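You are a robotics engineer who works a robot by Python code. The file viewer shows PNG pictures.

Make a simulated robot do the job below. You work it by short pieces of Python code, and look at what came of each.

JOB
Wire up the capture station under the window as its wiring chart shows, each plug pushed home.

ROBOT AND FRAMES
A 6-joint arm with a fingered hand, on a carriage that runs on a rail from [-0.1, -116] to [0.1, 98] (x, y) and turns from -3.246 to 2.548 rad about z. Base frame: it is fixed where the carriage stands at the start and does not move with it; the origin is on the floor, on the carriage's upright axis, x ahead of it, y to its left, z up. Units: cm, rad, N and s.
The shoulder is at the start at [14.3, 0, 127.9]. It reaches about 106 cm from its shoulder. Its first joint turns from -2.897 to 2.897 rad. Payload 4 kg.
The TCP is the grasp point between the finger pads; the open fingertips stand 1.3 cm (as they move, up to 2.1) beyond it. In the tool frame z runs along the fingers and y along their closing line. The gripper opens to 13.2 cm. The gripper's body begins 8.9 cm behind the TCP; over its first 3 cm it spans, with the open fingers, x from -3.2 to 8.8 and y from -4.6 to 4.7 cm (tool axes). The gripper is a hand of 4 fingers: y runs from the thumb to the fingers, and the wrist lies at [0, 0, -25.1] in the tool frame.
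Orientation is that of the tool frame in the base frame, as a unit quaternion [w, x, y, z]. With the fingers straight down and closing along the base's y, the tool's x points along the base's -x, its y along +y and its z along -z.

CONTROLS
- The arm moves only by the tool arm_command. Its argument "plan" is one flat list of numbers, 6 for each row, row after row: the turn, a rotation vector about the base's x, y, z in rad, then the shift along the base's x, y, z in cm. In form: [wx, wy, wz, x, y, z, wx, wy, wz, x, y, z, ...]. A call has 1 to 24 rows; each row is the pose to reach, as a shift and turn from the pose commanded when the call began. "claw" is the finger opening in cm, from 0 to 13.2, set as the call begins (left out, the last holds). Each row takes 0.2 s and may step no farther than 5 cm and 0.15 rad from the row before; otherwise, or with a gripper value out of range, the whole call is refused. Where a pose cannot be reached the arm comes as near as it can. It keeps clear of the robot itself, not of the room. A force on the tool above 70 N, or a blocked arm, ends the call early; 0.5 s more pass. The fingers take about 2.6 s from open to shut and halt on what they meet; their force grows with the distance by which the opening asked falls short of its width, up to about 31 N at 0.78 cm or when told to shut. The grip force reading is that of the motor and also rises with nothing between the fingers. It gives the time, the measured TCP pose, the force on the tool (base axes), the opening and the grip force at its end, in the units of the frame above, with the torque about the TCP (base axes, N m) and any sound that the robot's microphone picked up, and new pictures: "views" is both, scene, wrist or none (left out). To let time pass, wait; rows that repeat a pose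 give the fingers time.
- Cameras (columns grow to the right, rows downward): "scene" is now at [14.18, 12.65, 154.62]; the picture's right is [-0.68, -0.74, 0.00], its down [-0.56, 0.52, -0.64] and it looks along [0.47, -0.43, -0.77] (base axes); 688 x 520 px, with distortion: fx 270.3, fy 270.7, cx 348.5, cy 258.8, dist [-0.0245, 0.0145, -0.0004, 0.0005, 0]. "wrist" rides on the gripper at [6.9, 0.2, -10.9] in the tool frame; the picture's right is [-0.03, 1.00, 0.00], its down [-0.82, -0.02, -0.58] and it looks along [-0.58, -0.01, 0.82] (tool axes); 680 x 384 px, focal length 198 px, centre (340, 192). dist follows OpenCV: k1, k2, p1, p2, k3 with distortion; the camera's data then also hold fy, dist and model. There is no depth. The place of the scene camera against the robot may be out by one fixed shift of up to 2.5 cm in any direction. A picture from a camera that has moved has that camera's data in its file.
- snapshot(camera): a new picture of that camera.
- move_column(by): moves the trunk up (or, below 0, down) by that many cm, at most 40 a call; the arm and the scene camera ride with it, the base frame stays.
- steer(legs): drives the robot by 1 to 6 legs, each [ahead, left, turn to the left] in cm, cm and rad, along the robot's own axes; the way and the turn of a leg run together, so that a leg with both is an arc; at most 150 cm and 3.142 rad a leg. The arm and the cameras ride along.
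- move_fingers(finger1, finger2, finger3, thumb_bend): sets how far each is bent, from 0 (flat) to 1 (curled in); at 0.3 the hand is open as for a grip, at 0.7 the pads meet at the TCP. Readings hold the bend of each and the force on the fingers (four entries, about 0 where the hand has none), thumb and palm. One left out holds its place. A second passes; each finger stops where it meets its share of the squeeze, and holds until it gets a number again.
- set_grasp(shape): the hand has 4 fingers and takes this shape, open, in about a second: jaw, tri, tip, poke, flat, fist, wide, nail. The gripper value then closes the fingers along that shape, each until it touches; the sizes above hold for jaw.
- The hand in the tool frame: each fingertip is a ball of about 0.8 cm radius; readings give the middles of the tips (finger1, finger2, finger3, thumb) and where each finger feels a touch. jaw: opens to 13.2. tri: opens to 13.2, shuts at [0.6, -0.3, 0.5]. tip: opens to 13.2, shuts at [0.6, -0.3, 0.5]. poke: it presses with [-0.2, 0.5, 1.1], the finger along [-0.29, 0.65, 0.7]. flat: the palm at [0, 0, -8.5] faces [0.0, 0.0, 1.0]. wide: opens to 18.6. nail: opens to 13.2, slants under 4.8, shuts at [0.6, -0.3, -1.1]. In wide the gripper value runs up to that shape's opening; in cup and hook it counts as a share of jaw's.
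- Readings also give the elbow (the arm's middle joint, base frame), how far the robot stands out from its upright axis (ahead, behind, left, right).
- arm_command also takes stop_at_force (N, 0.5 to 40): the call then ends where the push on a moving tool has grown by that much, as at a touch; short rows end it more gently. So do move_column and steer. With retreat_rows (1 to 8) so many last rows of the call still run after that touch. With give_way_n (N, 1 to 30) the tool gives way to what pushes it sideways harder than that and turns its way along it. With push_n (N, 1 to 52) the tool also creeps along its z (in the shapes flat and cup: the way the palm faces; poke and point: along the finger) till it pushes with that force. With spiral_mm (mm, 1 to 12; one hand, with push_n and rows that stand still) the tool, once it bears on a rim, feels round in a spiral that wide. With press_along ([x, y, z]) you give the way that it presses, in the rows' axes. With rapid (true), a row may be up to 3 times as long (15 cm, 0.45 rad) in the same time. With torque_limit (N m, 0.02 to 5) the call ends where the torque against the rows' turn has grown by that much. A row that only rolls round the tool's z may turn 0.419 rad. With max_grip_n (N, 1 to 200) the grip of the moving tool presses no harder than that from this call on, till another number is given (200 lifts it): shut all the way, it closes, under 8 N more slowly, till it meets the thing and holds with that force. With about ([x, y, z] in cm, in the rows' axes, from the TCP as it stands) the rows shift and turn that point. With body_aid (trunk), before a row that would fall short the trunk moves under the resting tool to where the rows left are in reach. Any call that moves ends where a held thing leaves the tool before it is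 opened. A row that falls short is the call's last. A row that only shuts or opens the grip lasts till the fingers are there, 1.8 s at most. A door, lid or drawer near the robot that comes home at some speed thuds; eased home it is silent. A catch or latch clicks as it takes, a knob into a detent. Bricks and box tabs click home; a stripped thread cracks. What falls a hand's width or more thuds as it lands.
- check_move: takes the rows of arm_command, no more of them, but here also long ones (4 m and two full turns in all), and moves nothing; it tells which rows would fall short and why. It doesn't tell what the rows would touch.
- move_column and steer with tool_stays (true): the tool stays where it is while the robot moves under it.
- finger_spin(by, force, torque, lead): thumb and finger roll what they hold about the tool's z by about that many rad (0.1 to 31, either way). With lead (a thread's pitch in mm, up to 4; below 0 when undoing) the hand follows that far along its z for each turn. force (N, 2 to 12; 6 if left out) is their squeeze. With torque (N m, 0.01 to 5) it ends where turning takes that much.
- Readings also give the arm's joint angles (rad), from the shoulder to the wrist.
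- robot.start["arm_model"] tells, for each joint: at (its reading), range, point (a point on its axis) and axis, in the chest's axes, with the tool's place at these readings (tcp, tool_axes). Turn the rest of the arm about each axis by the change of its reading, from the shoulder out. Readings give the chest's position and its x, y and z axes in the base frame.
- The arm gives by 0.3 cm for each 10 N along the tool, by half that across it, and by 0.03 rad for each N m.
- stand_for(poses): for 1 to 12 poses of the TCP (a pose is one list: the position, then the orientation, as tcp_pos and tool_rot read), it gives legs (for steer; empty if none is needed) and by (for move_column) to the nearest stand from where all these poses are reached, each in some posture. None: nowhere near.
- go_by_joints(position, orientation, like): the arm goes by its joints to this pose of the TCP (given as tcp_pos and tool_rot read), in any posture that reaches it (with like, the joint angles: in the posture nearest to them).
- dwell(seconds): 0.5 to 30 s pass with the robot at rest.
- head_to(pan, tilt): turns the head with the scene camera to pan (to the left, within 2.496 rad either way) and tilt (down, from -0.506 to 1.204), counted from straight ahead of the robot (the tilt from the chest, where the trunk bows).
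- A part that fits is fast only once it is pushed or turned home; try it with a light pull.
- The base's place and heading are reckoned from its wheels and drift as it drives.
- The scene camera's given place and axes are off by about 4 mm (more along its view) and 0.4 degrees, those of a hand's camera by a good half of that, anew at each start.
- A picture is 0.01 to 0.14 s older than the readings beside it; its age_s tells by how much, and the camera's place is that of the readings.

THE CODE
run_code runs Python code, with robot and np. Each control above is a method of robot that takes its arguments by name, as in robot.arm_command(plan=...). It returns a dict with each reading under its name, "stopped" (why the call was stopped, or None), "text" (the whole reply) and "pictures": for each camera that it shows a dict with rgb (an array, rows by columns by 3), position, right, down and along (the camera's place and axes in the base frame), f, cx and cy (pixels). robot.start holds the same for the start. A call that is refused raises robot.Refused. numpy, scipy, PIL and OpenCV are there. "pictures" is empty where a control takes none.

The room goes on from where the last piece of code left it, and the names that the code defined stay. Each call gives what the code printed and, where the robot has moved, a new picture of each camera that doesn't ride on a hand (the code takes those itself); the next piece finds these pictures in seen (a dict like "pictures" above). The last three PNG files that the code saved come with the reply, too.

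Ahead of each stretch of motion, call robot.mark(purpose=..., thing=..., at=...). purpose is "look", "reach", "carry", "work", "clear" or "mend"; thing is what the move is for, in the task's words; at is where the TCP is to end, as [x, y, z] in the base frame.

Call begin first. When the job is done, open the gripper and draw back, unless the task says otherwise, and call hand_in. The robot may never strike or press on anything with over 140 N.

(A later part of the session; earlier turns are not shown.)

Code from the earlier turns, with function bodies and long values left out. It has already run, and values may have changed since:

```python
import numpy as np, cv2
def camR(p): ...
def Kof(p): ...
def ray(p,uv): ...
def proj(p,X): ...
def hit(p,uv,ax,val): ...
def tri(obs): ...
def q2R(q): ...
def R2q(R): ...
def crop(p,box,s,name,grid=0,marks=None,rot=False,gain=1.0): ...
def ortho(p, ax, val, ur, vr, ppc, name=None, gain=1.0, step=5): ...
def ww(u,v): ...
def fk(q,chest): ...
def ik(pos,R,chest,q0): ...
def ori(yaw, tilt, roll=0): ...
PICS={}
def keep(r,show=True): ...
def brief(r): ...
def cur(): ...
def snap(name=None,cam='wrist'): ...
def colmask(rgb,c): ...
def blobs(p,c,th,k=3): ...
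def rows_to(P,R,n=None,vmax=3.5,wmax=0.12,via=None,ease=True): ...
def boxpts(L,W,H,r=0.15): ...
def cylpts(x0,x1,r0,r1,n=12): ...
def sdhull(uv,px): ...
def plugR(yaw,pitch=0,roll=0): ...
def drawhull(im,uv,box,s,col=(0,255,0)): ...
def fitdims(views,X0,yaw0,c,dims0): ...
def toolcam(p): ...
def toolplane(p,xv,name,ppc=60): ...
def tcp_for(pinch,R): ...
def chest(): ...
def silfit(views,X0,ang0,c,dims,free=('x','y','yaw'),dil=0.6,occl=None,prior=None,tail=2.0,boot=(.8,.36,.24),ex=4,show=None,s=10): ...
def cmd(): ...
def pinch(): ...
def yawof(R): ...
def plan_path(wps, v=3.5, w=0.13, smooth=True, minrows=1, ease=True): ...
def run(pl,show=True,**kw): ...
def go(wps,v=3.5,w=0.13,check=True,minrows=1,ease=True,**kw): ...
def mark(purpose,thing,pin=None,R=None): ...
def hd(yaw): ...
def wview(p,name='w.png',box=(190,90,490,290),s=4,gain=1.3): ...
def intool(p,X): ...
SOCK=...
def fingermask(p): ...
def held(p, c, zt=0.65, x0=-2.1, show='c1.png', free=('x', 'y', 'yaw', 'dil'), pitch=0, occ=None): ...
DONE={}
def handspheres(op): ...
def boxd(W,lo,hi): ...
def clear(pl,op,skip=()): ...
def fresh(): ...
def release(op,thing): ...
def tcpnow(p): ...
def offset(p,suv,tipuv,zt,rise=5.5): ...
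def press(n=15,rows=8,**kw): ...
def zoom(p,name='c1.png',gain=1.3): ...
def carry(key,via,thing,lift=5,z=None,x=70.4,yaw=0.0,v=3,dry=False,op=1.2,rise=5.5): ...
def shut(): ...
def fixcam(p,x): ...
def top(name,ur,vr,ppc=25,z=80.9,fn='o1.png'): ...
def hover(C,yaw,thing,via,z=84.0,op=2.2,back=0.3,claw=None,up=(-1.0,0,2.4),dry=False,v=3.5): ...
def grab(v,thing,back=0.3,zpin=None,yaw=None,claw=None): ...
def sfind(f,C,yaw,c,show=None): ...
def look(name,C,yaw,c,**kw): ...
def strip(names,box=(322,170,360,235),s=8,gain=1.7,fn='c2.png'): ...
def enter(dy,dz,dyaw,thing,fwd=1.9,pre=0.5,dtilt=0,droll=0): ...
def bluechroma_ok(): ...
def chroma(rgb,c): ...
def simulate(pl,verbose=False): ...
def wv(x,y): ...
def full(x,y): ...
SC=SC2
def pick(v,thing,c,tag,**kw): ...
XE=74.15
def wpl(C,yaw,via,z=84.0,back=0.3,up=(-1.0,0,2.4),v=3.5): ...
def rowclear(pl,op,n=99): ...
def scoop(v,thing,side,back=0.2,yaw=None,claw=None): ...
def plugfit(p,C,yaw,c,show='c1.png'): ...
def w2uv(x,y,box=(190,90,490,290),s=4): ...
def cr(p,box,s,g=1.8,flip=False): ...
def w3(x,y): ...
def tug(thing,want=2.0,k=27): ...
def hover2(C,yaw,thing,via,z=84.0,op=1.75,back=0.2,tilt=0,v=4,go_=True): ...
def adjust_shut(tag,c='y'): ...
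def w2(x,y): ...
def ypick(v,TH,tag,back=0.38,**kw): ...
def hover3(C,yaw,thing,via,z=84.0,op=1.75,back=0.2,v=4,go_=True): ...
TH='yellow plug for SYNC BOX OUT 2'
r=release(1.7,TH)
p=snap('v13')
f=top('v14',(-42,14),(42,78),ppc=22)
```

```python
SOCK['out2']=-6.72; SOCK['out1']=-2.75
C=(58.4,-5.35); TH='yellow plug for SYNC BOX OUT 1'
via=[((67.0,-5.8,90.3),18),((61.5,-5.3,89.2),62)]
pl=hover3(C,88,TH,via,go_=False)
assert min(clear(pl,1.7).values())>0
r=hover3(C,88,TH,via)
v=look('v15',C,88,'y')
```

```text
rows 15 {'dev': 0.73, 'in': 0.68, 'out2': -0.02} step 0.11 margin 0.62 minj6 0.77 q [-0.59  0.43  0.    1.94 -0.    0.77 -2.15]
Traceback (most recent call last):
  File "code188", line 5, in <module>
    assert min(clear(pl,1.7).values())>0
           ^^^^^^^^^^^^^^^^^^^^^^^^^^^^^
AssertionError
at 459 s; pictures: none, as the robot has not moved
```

```python
assert min(clear(pl,1.7,skip=('out2',)).values())>0.2
print([clear(pl[6*i:6*i+6],1.7) for i in (0,1,2,3)])
r=hover3(C,88,TH,via)
v=look('v15',C,88,'y')
```

```text
[{'dev': 0.73, 'in': 0.7, 'out2': -0.04}, {'out2': 0.35}, {'out2': 0.44}, {'out2': 0.61}]
rows 15 {'dev': 0.73, 'in': 0.68, 'out2': -0.02} step 0.11 margin 0.62 minj6 0.77 q [-0.59  0.43  0.    1.94 -0.    0.77 -2.15]
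t 461.9 stop None tcp [58.41, -7.45, 84.78] F [0.3, 0.6, -0.4] T [0.0, 0.02, 0.03] w 1.47 gf 0.0 q [-0.583, 0.426, 0.0, 1.95, -0.002, 0.764, -2.152]
    {"joints allow a turn about the tool's z of": [5.061, -0.873]}
plug [58.46 -5.22 80.78 89.4   0.    0.    2.5   1.15  1.15  0.14] 3.5
at 462 s; pictures: scene, w.png, c1.png
```

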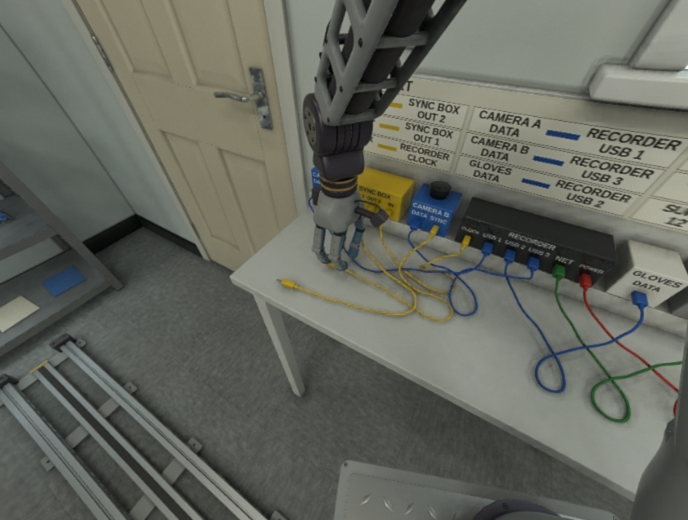

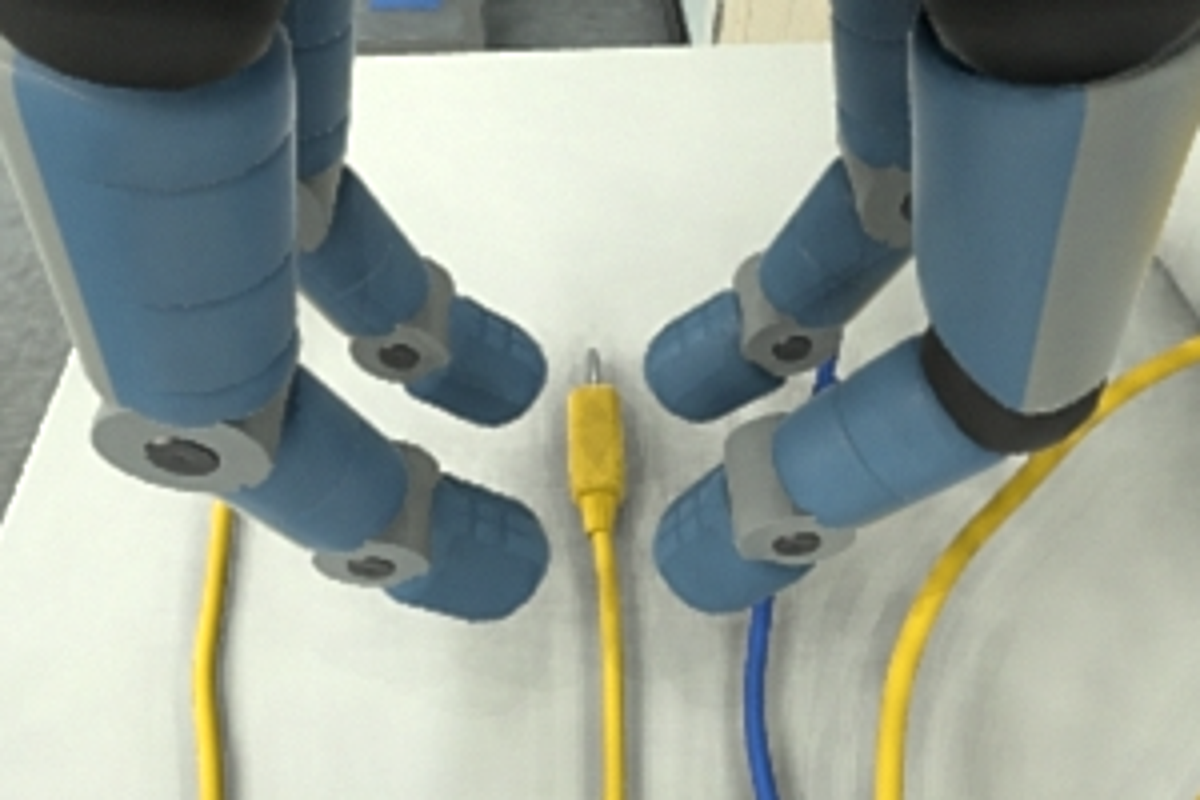

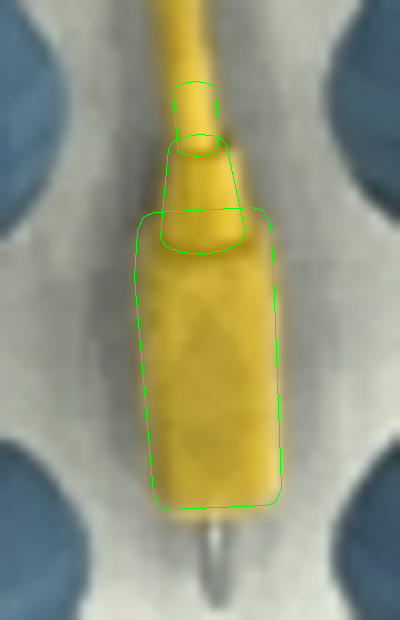

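```python
v[3]=88.6
rel=ypick(v,TH,'v16'); print(rel)
```

```text
down: tcp [58.57, -7.61, 81.54] F [-0.7, -0.9, 0.4] stop True [None, [-1.71, 1.52, 1.49], None, None]
[58.5  -5.62 80.83 89.41  0.    0.    2.5   1.15  1.15 -0.02] [-1.85  0.11  0.62] 6.858279301193889
shut: tcp [58.54 -7.52 81.6 ] F [0.9, 0.0, 1.4] forces [0.0, 27.2, 27.1, 0.0, 0.1, 0.0] touch [None, [-1.87, 0.65, 0.51], [-1.89, -0.54, 0.43], None] tips [[-1.78, 1.15, 0.42], [-1.82, -0.97, 0.42]]
held [58.5  -5.35 80.77 86.77  0.    0.    2.5   1.15  1.15  0.39] [-2.07  0.04  0.73] rel yaw -1.5 6.935634911062699
-1.4508092895761706
at 466 s; pictures: scene, c2.png
```

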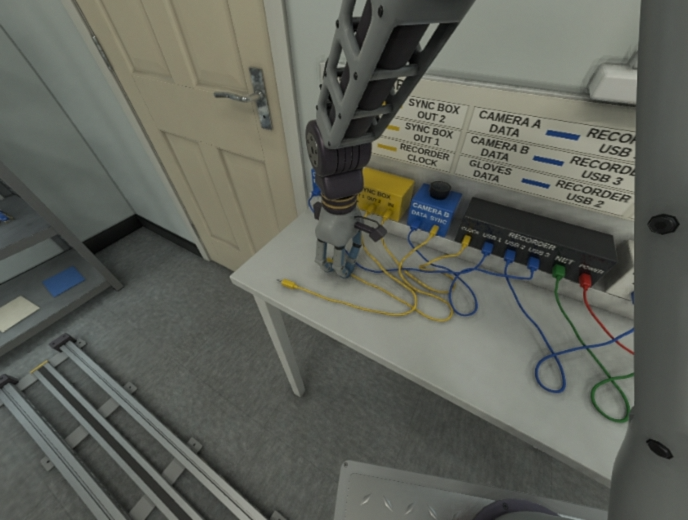

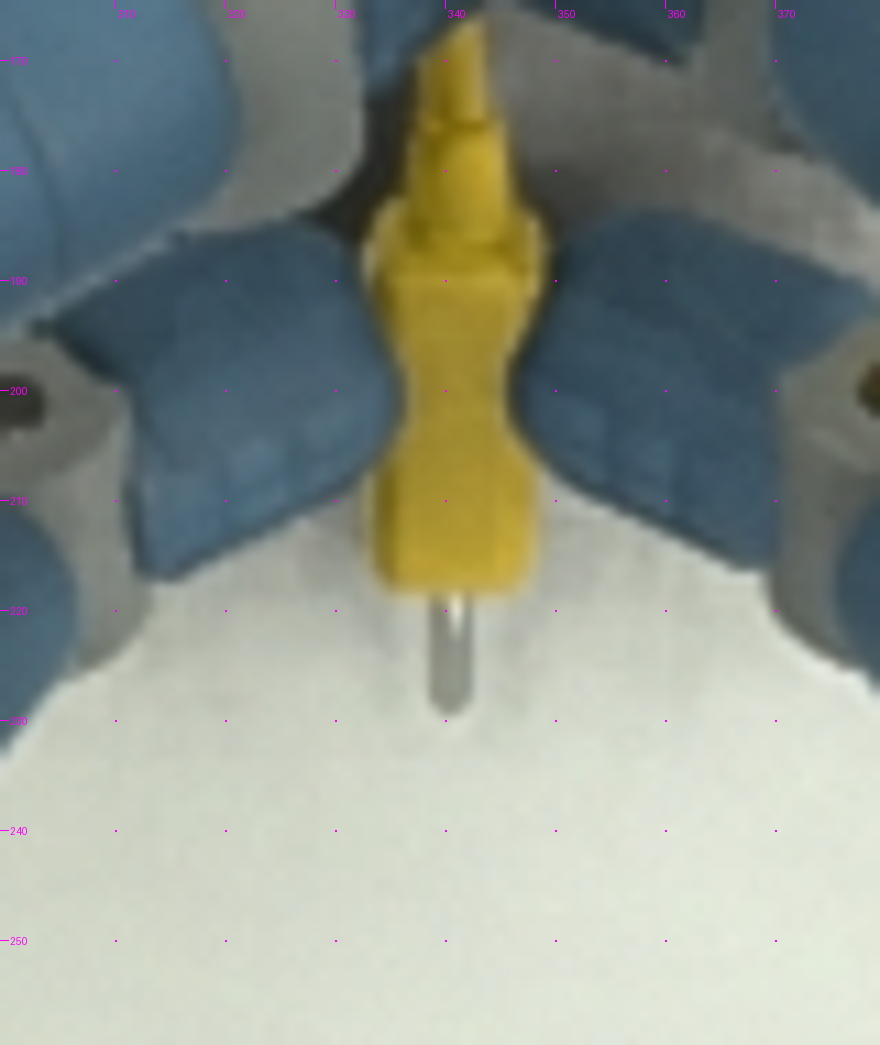

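```python
rel=-2.2
P0=pinch(); y0=yawof(cmd()[1]); Rf=ori(0.0-rel,0); E=(69.9,SOCK['out1'],86.32)
wps=[(P0+[0.3,0.4,3.0],ori(y0-4,0)),((62.3,-3.0,86.5),ori(45,0)),((66.6,-2.6,86.5),ori(7,0)),(E,Rf)]
pl=plan_path(wps); cl=clear(pl,1.0); print(len(pl)//6,cl,simulate(pl))
assert min(cl.values())>0.1
mark('carry',TH,E,Rf)
r=go(wps); fresh(); p=snap('v17'); zoom(p,'c1.png',1.4); print(tcpnow(p),pinch(),yawof(cmd()[1]))
```

```text
13 {'out2': 0.53} step 0.13 margin 0.62 minj6 0.74 q [-0.5   0.59  0.    1.59  0.    0.96 -0.74]
t 469.0 stop None tcp [67.94, -2.69, 86.83] F [-0.8, 0.7, 0.1] T [-0.01, 0.01, -0.02] w 0.02 gf 30.9 q [-0.496, 0.585, 0.0, 1.599, 0.005, 0.958, -0.75]
    {'touch': [None, [-1.78, 0.53, 0.49], [-1.9, -0.64, 0.46], None], "joints allow a turn about the tool's z of": [3.665, -2.269]}
[67.96923392 -2.7679807  86.80614355] [69.7954766  -2.69230485 86.19890174] 2.177213146466759
at 469 s; pictures: scene, c1.png
```

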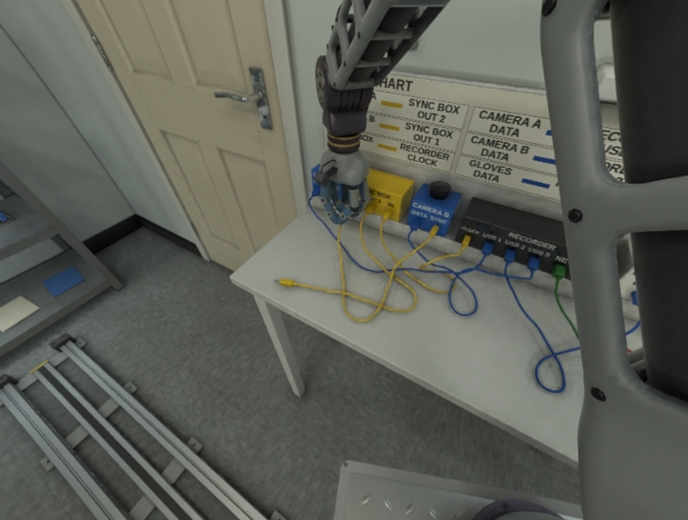

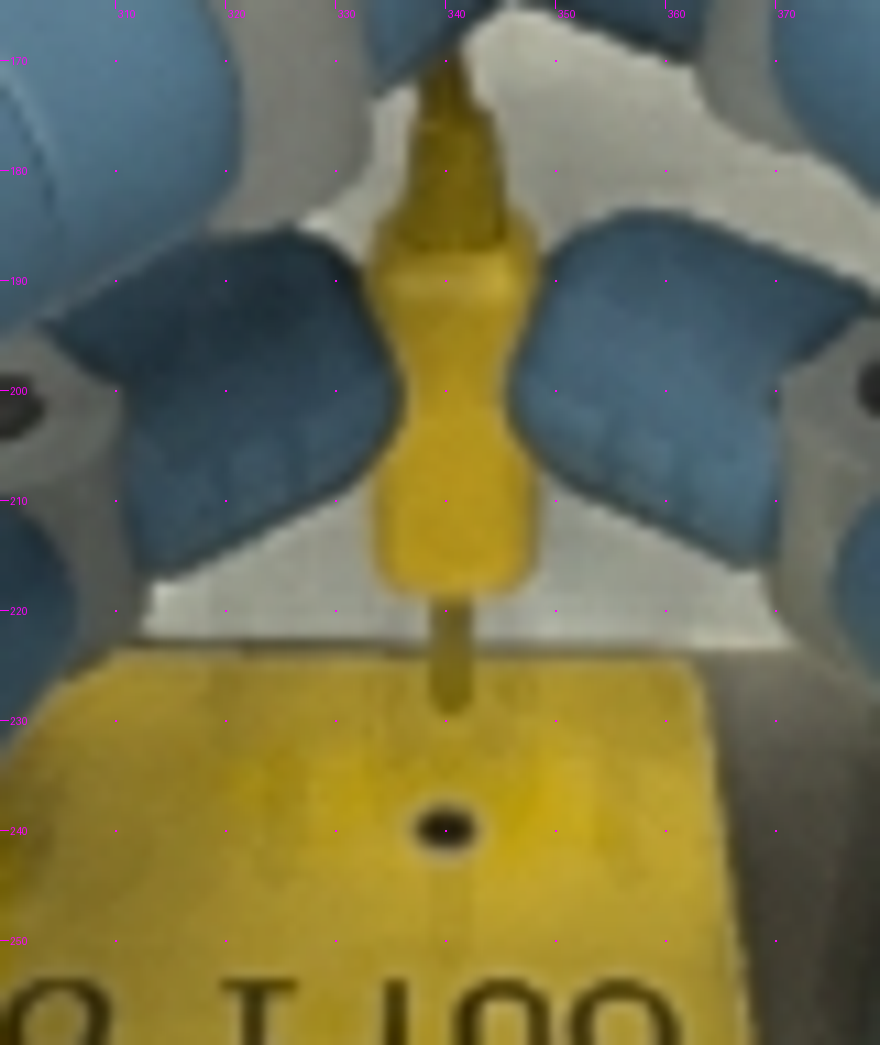

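```python
dy,dzv,dzk=offset(p,(340.1,239.8),(340.6,229.4),0.55,rise=5.2)
zp=p['position'][2]-10.92-0.62
a=hit(p,(340.8,176),2,zp); b=hit(p,(340.6,229.4),2,zp); print('plug heading',np.degrees(np.arctan2(*(b-a)[[1,0]])))
r=enter(dy+0.03, -0.04, 0, TH, fwd=2.0, pre=0.6)
fresh(); p=snap('v18'); zoom(p,'c1.png',1.4); print(tcpnow(p))
```

```text
socket [74.15 -2.69 86.31] tip [72.95 -2.67 86.26] dy -0.02 dz vis 0.05 dz kin -0.01
plug heading 0.7875771070599407
enter: tcp [69.87, -2.73, 86.88] F [-2.0, 0.9, -1.0] stop False None
[69.89383067 -2.78325683 86.80613583]
at 471 s; pictures: scene, c1.png
```

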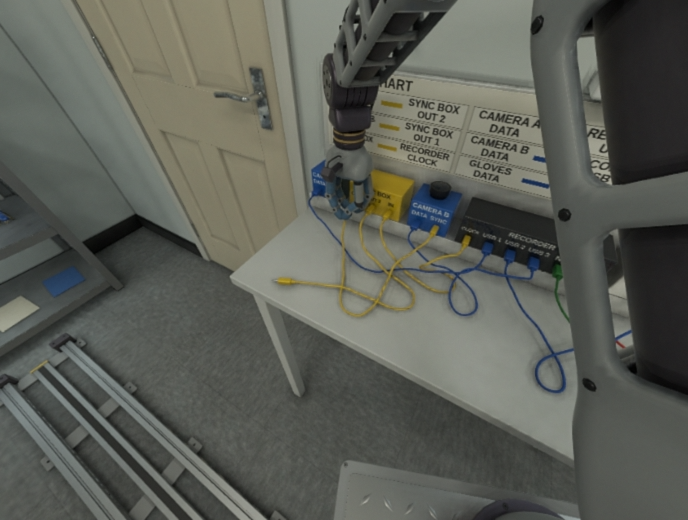

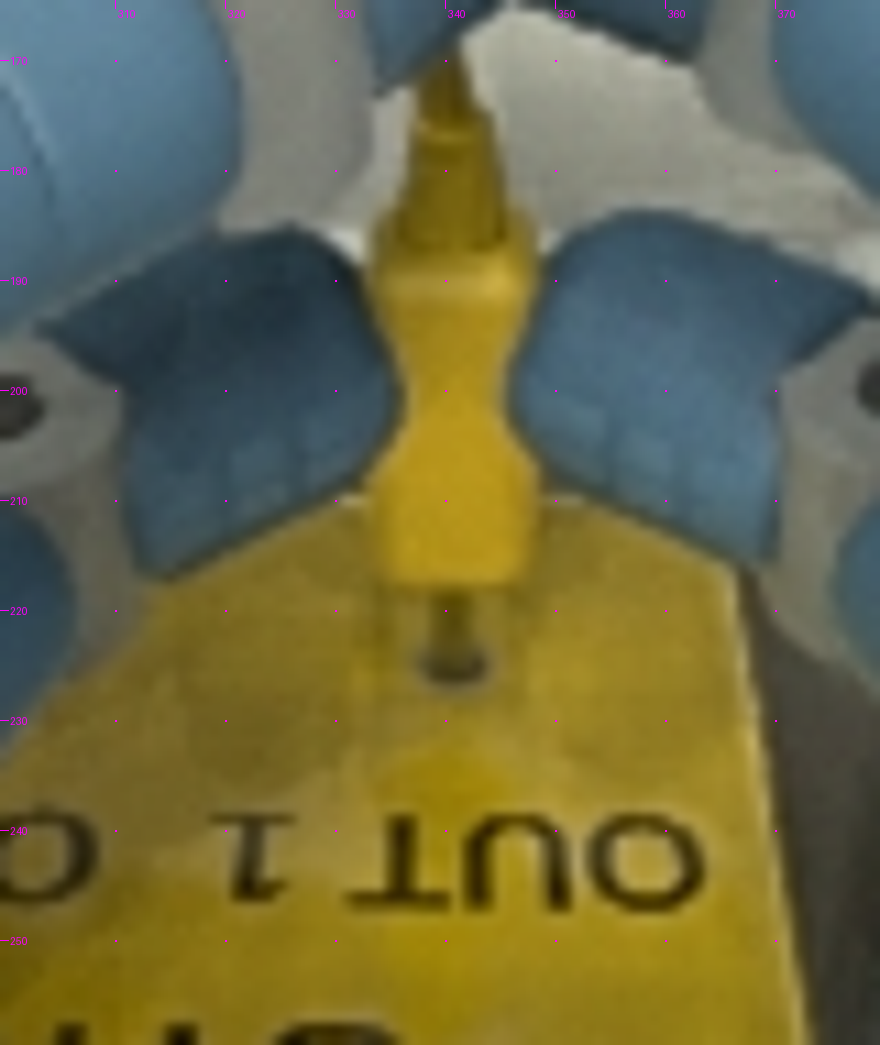

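```python
r=press(n=16,rows=12)
fresh(); p=snap('v19'); zoom(p,'c1.png',1.4); print(tcpnow(p))
```

```text
press: tcp [71.03, -2.77, 86.92] F [-10.8, 1.5, 1.6] stop None heard None [0.1, 29.1, 28.2, 0.0, 0.1, 0.0]
[70.91276278 -2.70658779 86.87928354]
at 474 s; pictures: scene, c1.png
```

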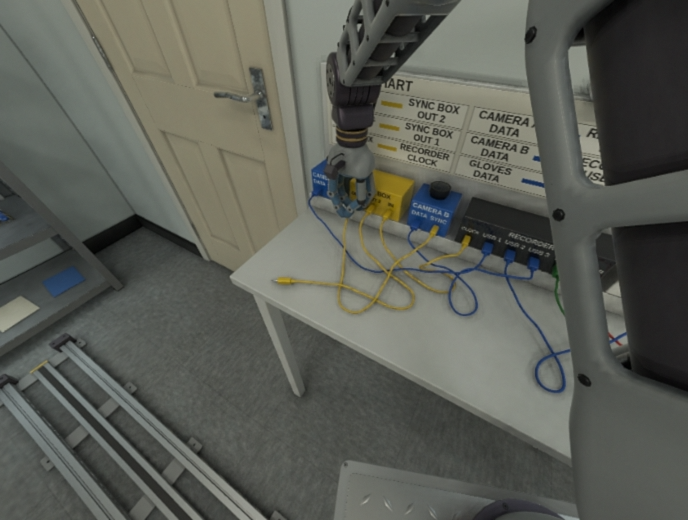

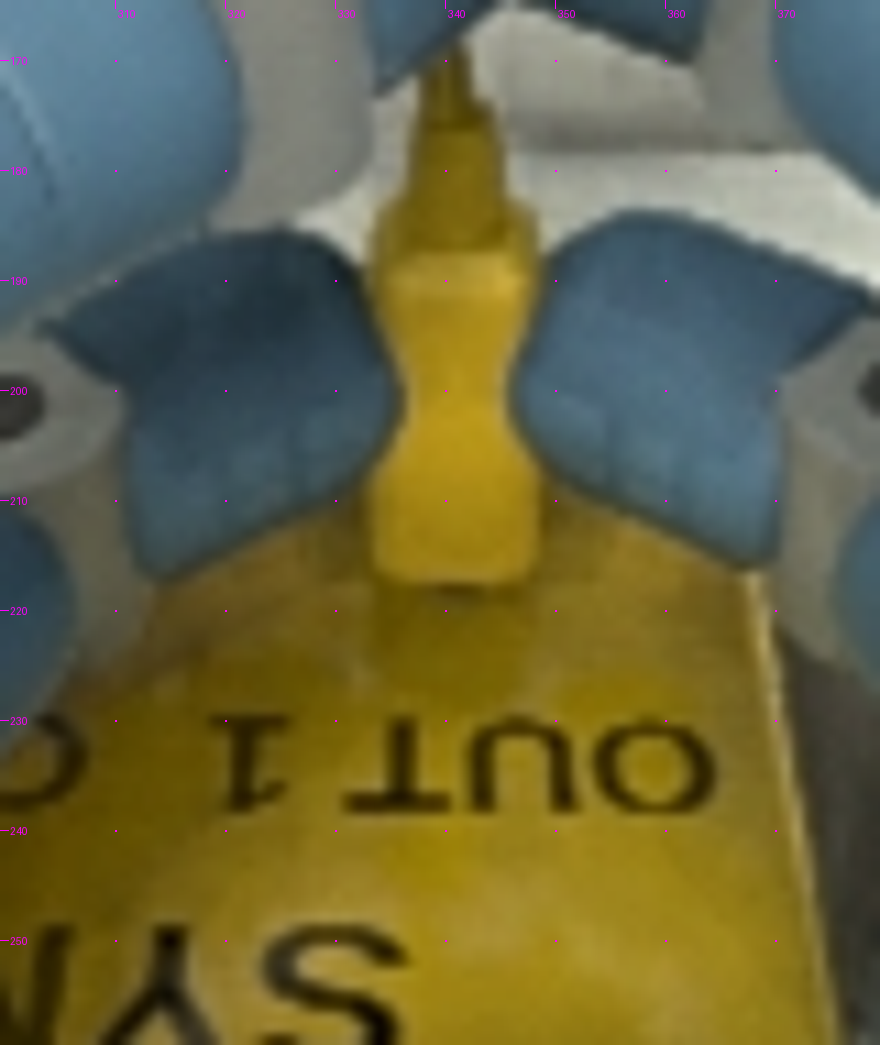

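```python
r=press(n=17,rows=10)
fresh(); p=snap('v20'); zoom(p,'c1.png',1.4); print(tcpnow(p))
```

```text
press: tcp [71.01, -2.66, 86.82] F [-16.1, -0.6, 2.5] stop None heard snap [0.1, 28.7, 29.0, 0.0, 0.0, 0.1]
[71.05179969 -2.70681529 86.87243917]
at 476 s; pictures: scene, c1.png
```

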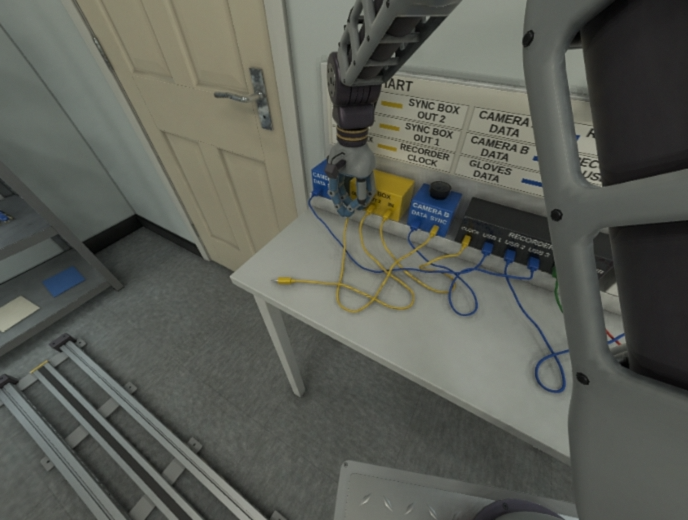

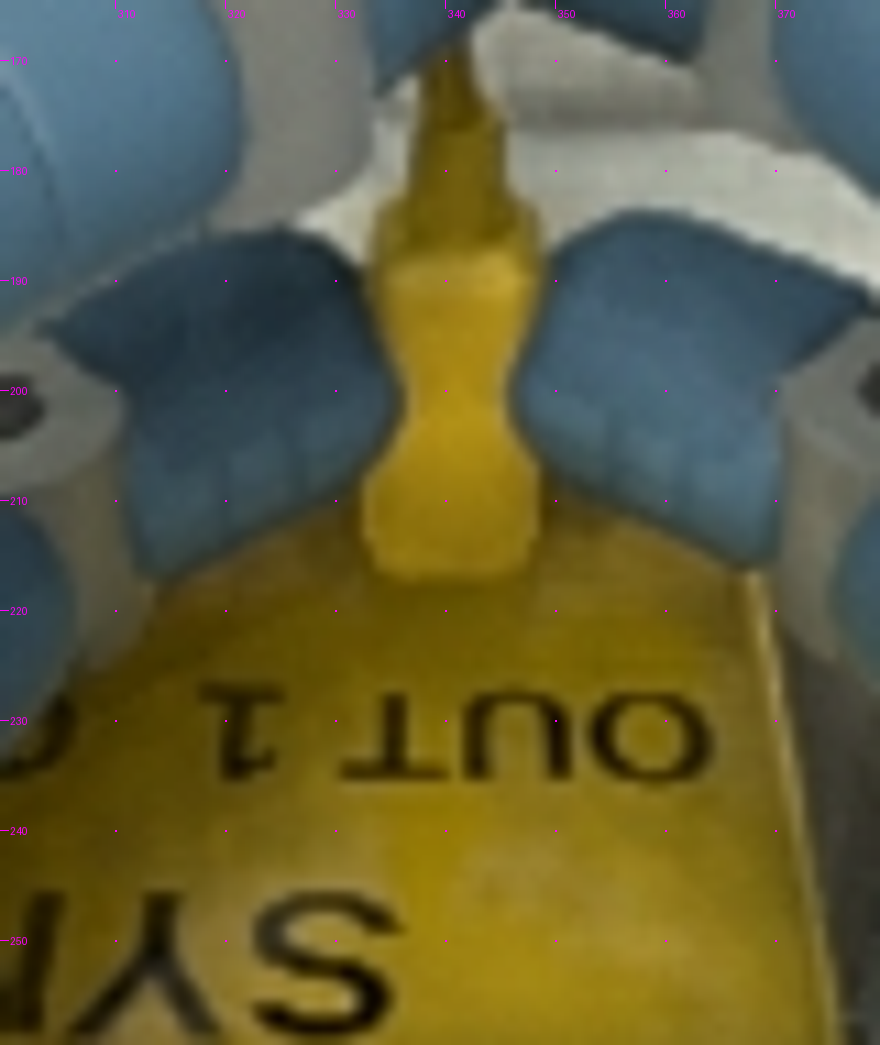

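```python
r=tug(TH,k=29); DONE['out1']=1
r=release(1.7,TH); fresh(); p=snap('v21'); zoom(p,'c1.png',1.4); print(tcpnow(p),pinch())
f=top('v22',(-42,14),(42,78),ppc=22)
vs=sfind(f,(49.6,0.5),103,'y')
```

```text
pull: tcp [70.92, -2.81, 86.93] F -2.58 [1.86, 1.98, -0.12] heard None
released 1.81 [-1.3, -0.2, -0.3] None
[70.98568933 -2.82282539 86.87993435] [72.81402561 -2.74360065 86.2800928 ]
head camera: plug [ 49.81   0.57  80.78 116.99] 1.9
at 479 s; pictures: scene, c1.png, o1.png
```

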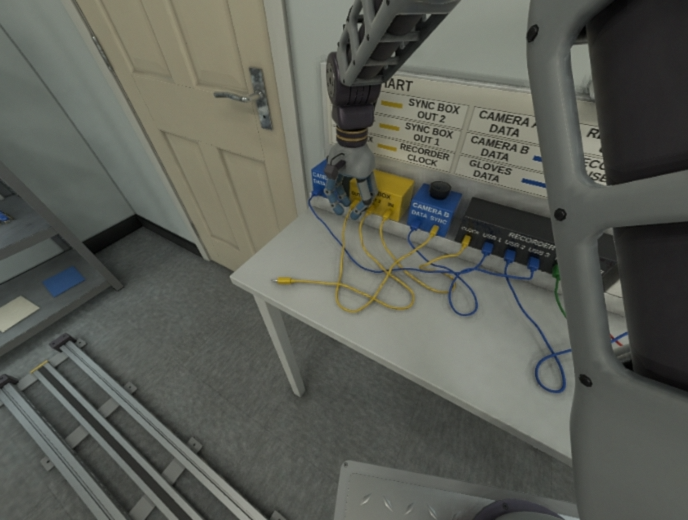

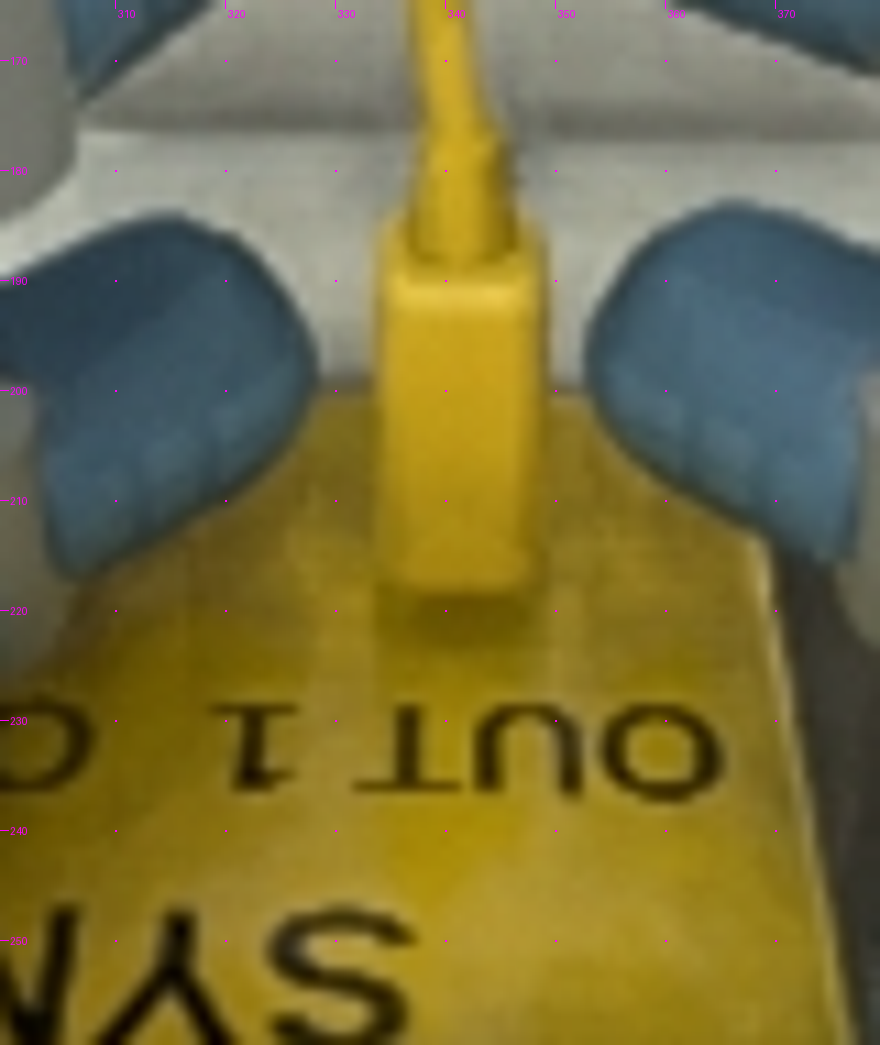

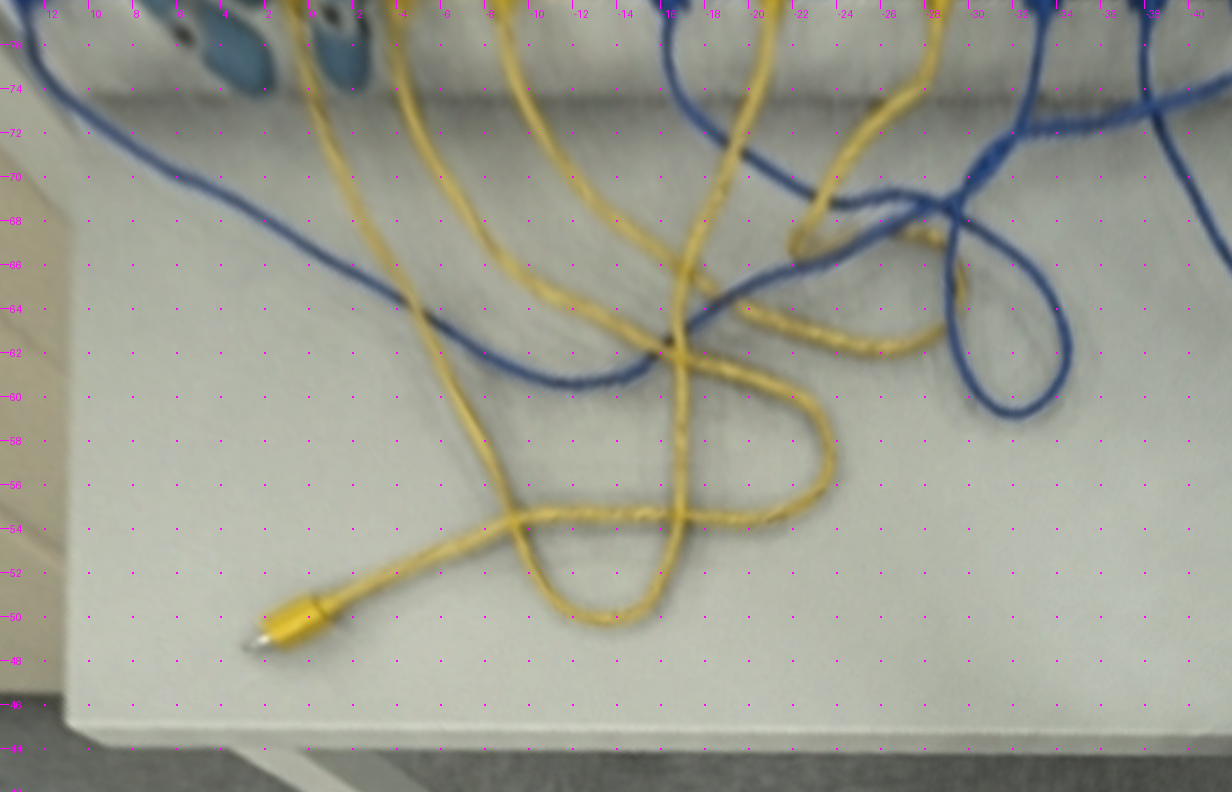

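```python
SOCK['out1']=-2.68
C=(49.75,0.45); TH='yellow plug for CAMERA A SYNC'
via=[((65.5,-2.0,90.4),22),((56.0,-0.6,89.5),78)]
pl=hover3(C,118,TH,via,go_=False)
assert min(clear(pl,1.7,skip=('out1',)).values())>0.2
print([clear(pl[6*i:6*i+6],1.7) for i in (0,1,2,3)])
assert clear(pl,1.7).get('out1',1)>-0.12
r=hover3(C,118,TH,via)
v=look('v23',C,118,'y')
```

```text
rows 18 {'dev': 0.33, 'out2': 0.54, 'out1': 0.06} step 0.11 margin 0.51 minj6 0.79 q [-0.77  0.46  0.    1.9  -0.    0.79 -2.49]
[{'dev': 0.33, 'out2': 0.56, 'out1': 0.04}, {'out1': 0.61}, {'out1': 0.71}, {}]
rows 18 {'dev': 0.33, 'out2': 0.54, 'out1': 0.06} step 0.11 margin 0.51 minj6 0.79 q [-0.77  0.46  0.    1.9  -0.    0.79 -2.49]
t 483.1 stop None tcp [50.61, -1.22, 84.62] F [0.1, 1.0, -0.5] T [-0.04, -0.01, 0.01] w 1.8 gf 0.0 q [-0.78, 0.456, 0.0, 1.899, -0.009, 0.791, -2.473]
    {"joints allow a turn about the tool's z of": [5.411, -0.524]}
plug [ 49.68   0.49  80.78 118.92   0.     0.     2.5    1.15   1.15   0.09] 3.5
at 483 s; pictures: scene, w.png, c1.png
```

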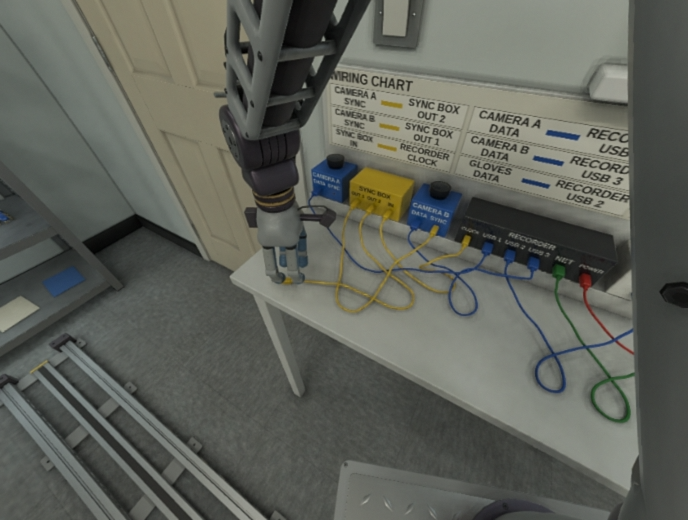

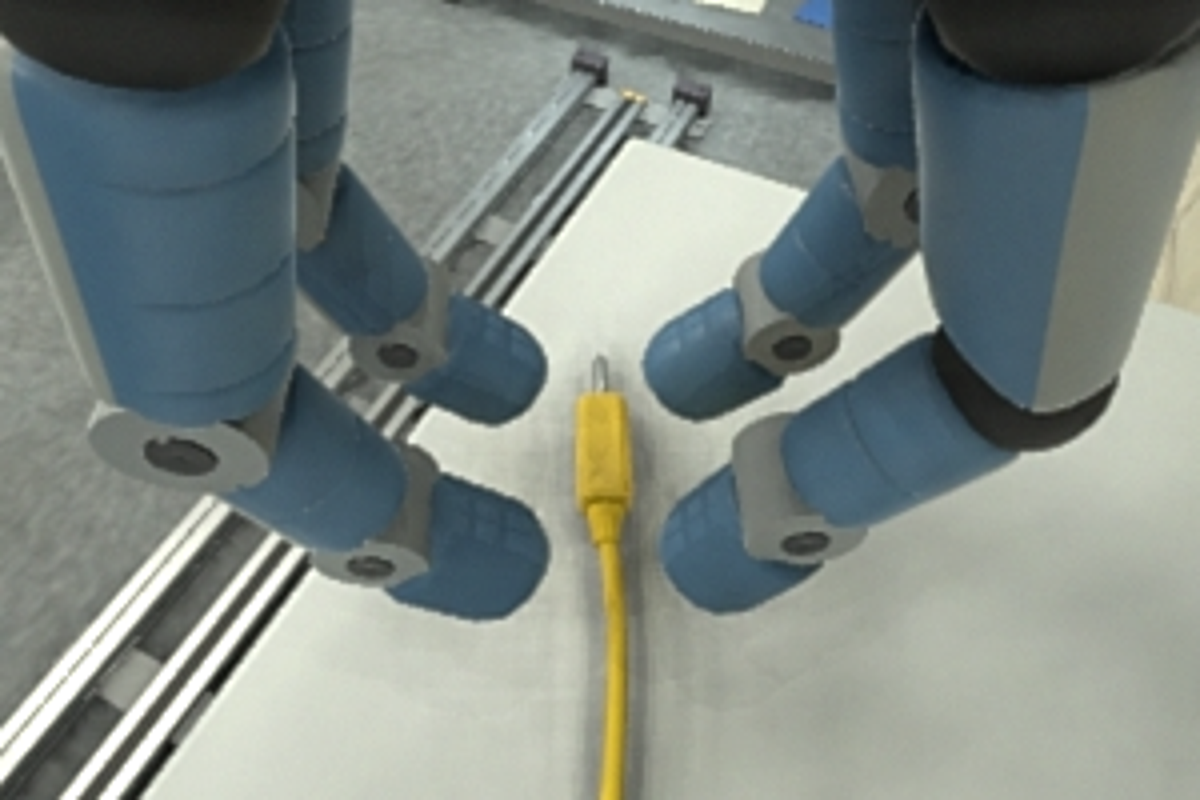

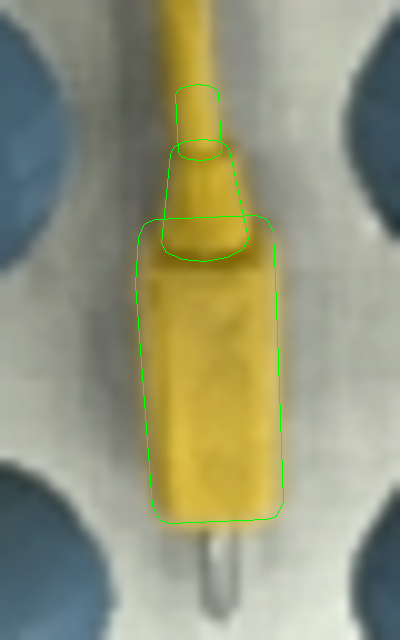

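```python
v[3]=118.3
rel=ypick(v,TH,'v24'); print(rel)
```

```text
down: tcp [50.74, -1.52, 81.47] F [-0.4, 0.4, 1.3] stop True [None, None, [-1.7, -1.49, 1.36], None]
[ 49.77   0.11  80.84 118.73   0.     0.     2.5    1.15   1.15  -0.09] [-1.96 -0.17  0.57] 5.864003701378433
shut: tcp [50.71 -1.65 81.54] F [0.2, -1.1, 1.6] forces [0.0, 28.1, 28.5, 0.1, 0.0, 0.0] touch [None, [-1.8, 0.72, 0.55], [-1.95, -0.42, 0.4], None] tips [[-1.83, 1.13, 0.44], [-1.8, -1.03, 0.37]]
held [ 49.77   0.04  80.91 118.37   0.     0.     2.5    1.15   1.15   0.  ] [-1.94  0.01  0.67] rel yaw -0.0 8.362804047413814
-0.03994766779381109
at 487 s; pictures: scene, c2.png
```

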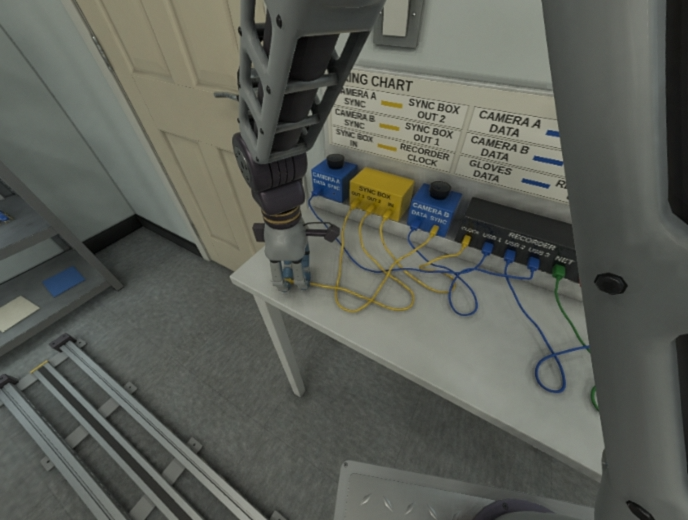

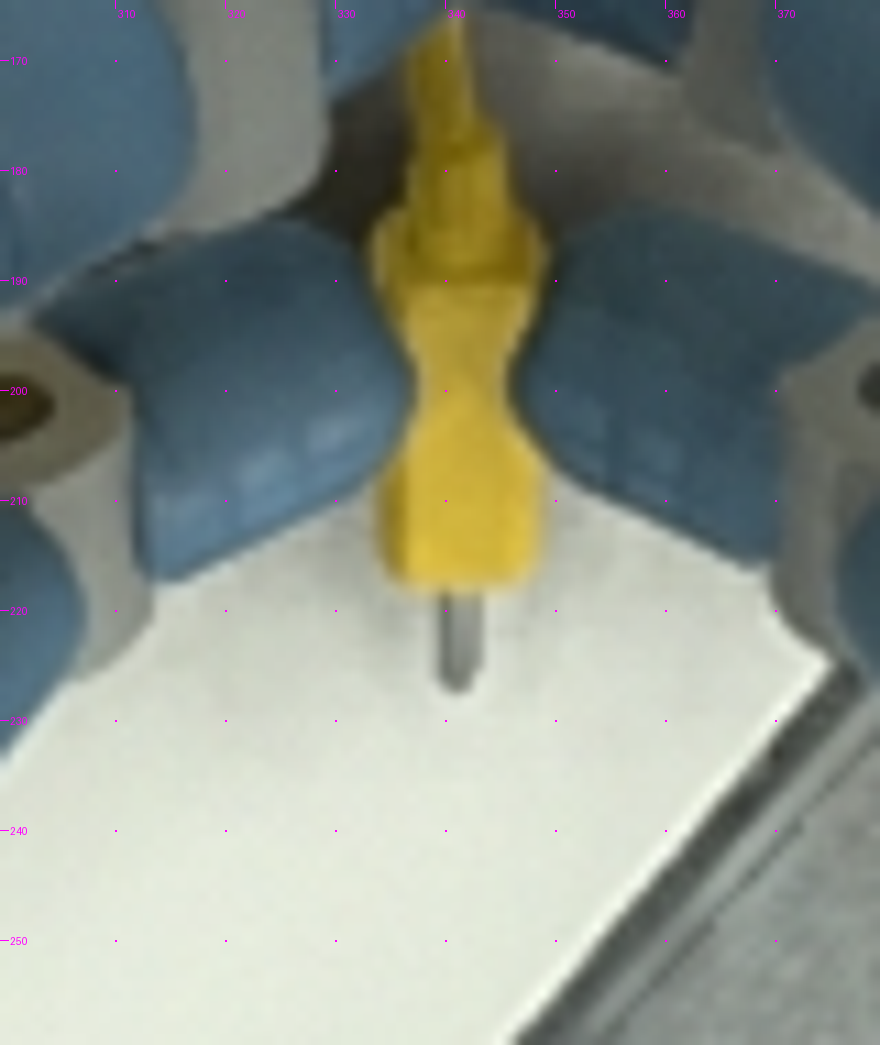

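```python
f=fixcam(snap('v25','scene'),SC)
ortho(f,0,XE,(-16,14),(78,96),36,'o1.png',gain=1.8,step=2)
# the wrist picture at OUT 1 also shows CAMERA A
ortho(PICS['v17'],0,XE,(-16,14),(78,96),36,'o2.png',gain=1.6,step=2)
```

```text
at 488 s; pictures: o1.png, o2.png
```

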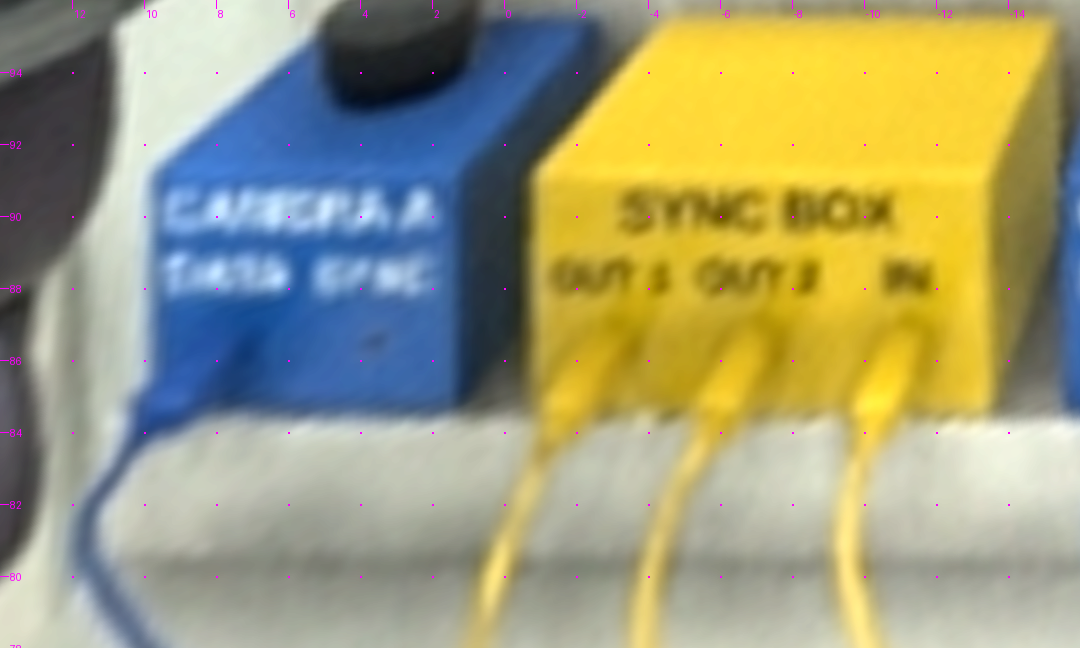

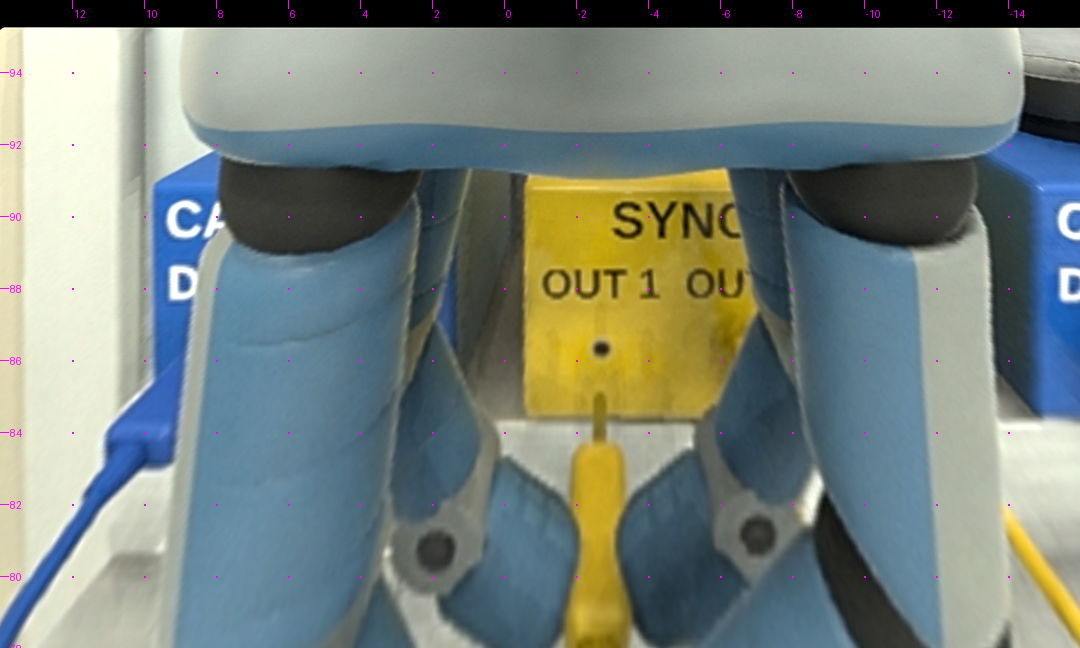

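```python
ks=[k for k,q in PICS.items() if q['rgb'].shape[0]==520]
print([(k,np.round(PICS[k]['position'],0).tolist()) for k in ks])
f0=robot.start['pictures']['scene']
print(f0['position'])
ortho(f0,0,XE,(-26,14),(78,96),28,'o1.png',gain=1.6,step=2)
ortho(f,0,XE,(-26,14),(78,96),28,'o2.png',gain=1.6,step=2)
```

```text
[('s1', [17.0, -45.0, 155.0]), ('s2', [17.0, -45.0, 155.0]), ('s3', [17.0, -45.0, 155.0]), ('s4', [34.0, -59.0, 125.0]), ('s5', [34.0, -59.0, 125.0]), ('s6', [34.0, -59.0, 125.0]), ('s7', [34.0, -59.0, 125.0]), ('s8', [34.0, -59.0, 125.0]), ('s9', [34.0, -59.0, 125.0]), ('s10', [25.0, -48.0, 125.0]), ('s11', [25.0, -48.0, 125.0]), ('s12', [25.0, -48.0, 125.0]), ('s13', [25.0, -48.0, 125.0]), ('s20', [25.0, -48.0, 125.0]), ('s21', [25.0, -48.0, 125.0]), ('s22', [25.0, -28.0, 125.0]), ('s23', [25.0, -28.0, 125.0]), ('s24', [25.0, -28.0, 125.0]), ('s25', [25.0, -28.0, 125.0]), ('s26', [25.0, -28.0, 125.0]), ('s27', [25.0, -28.0, 125.0]), ('s28', [25.0, -28.0, 125.0]), ('s29', [25.0, -28.0, 125.0]), ('s30', [25.0, -28.0, 125.0]), ('s31', [25.0, -28.0, 125.0]), ('s32', [25.0, -28.0, 125.0]), ('s33', [25.0, -28.0, 125.0]), ('s34', [25.0, -28.0, 125.0]), ('s35', [25.0, -28.0, 125.0]), ('s36', [25.0, -28.0, 125.0]), ('s37', [25.0, -28.0, 125.0]), ('s38', [25.0, -28.0, 125.0]), ('s39', [25.0, -28.0, 125.0]), ('s40', [25.0, -28.0, 125.0]), ('s41', [25.0, -28.0, 125.0]), ('s42', [25.0, -28.0, 125.0]), ('s43', [25.0, -28.0, 125.0]), ('v5', [25.0, -28.0, 125.0]), ('v14', [25.0, -28.0, 125.0]), ('v22', [25.0, -28.0, 125.0]), ('v25', [25.0, -28.0, 125.0])]
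[ 14.18  12.65 154.62]
at 488 s; pictures: o1.png, o2.png
```

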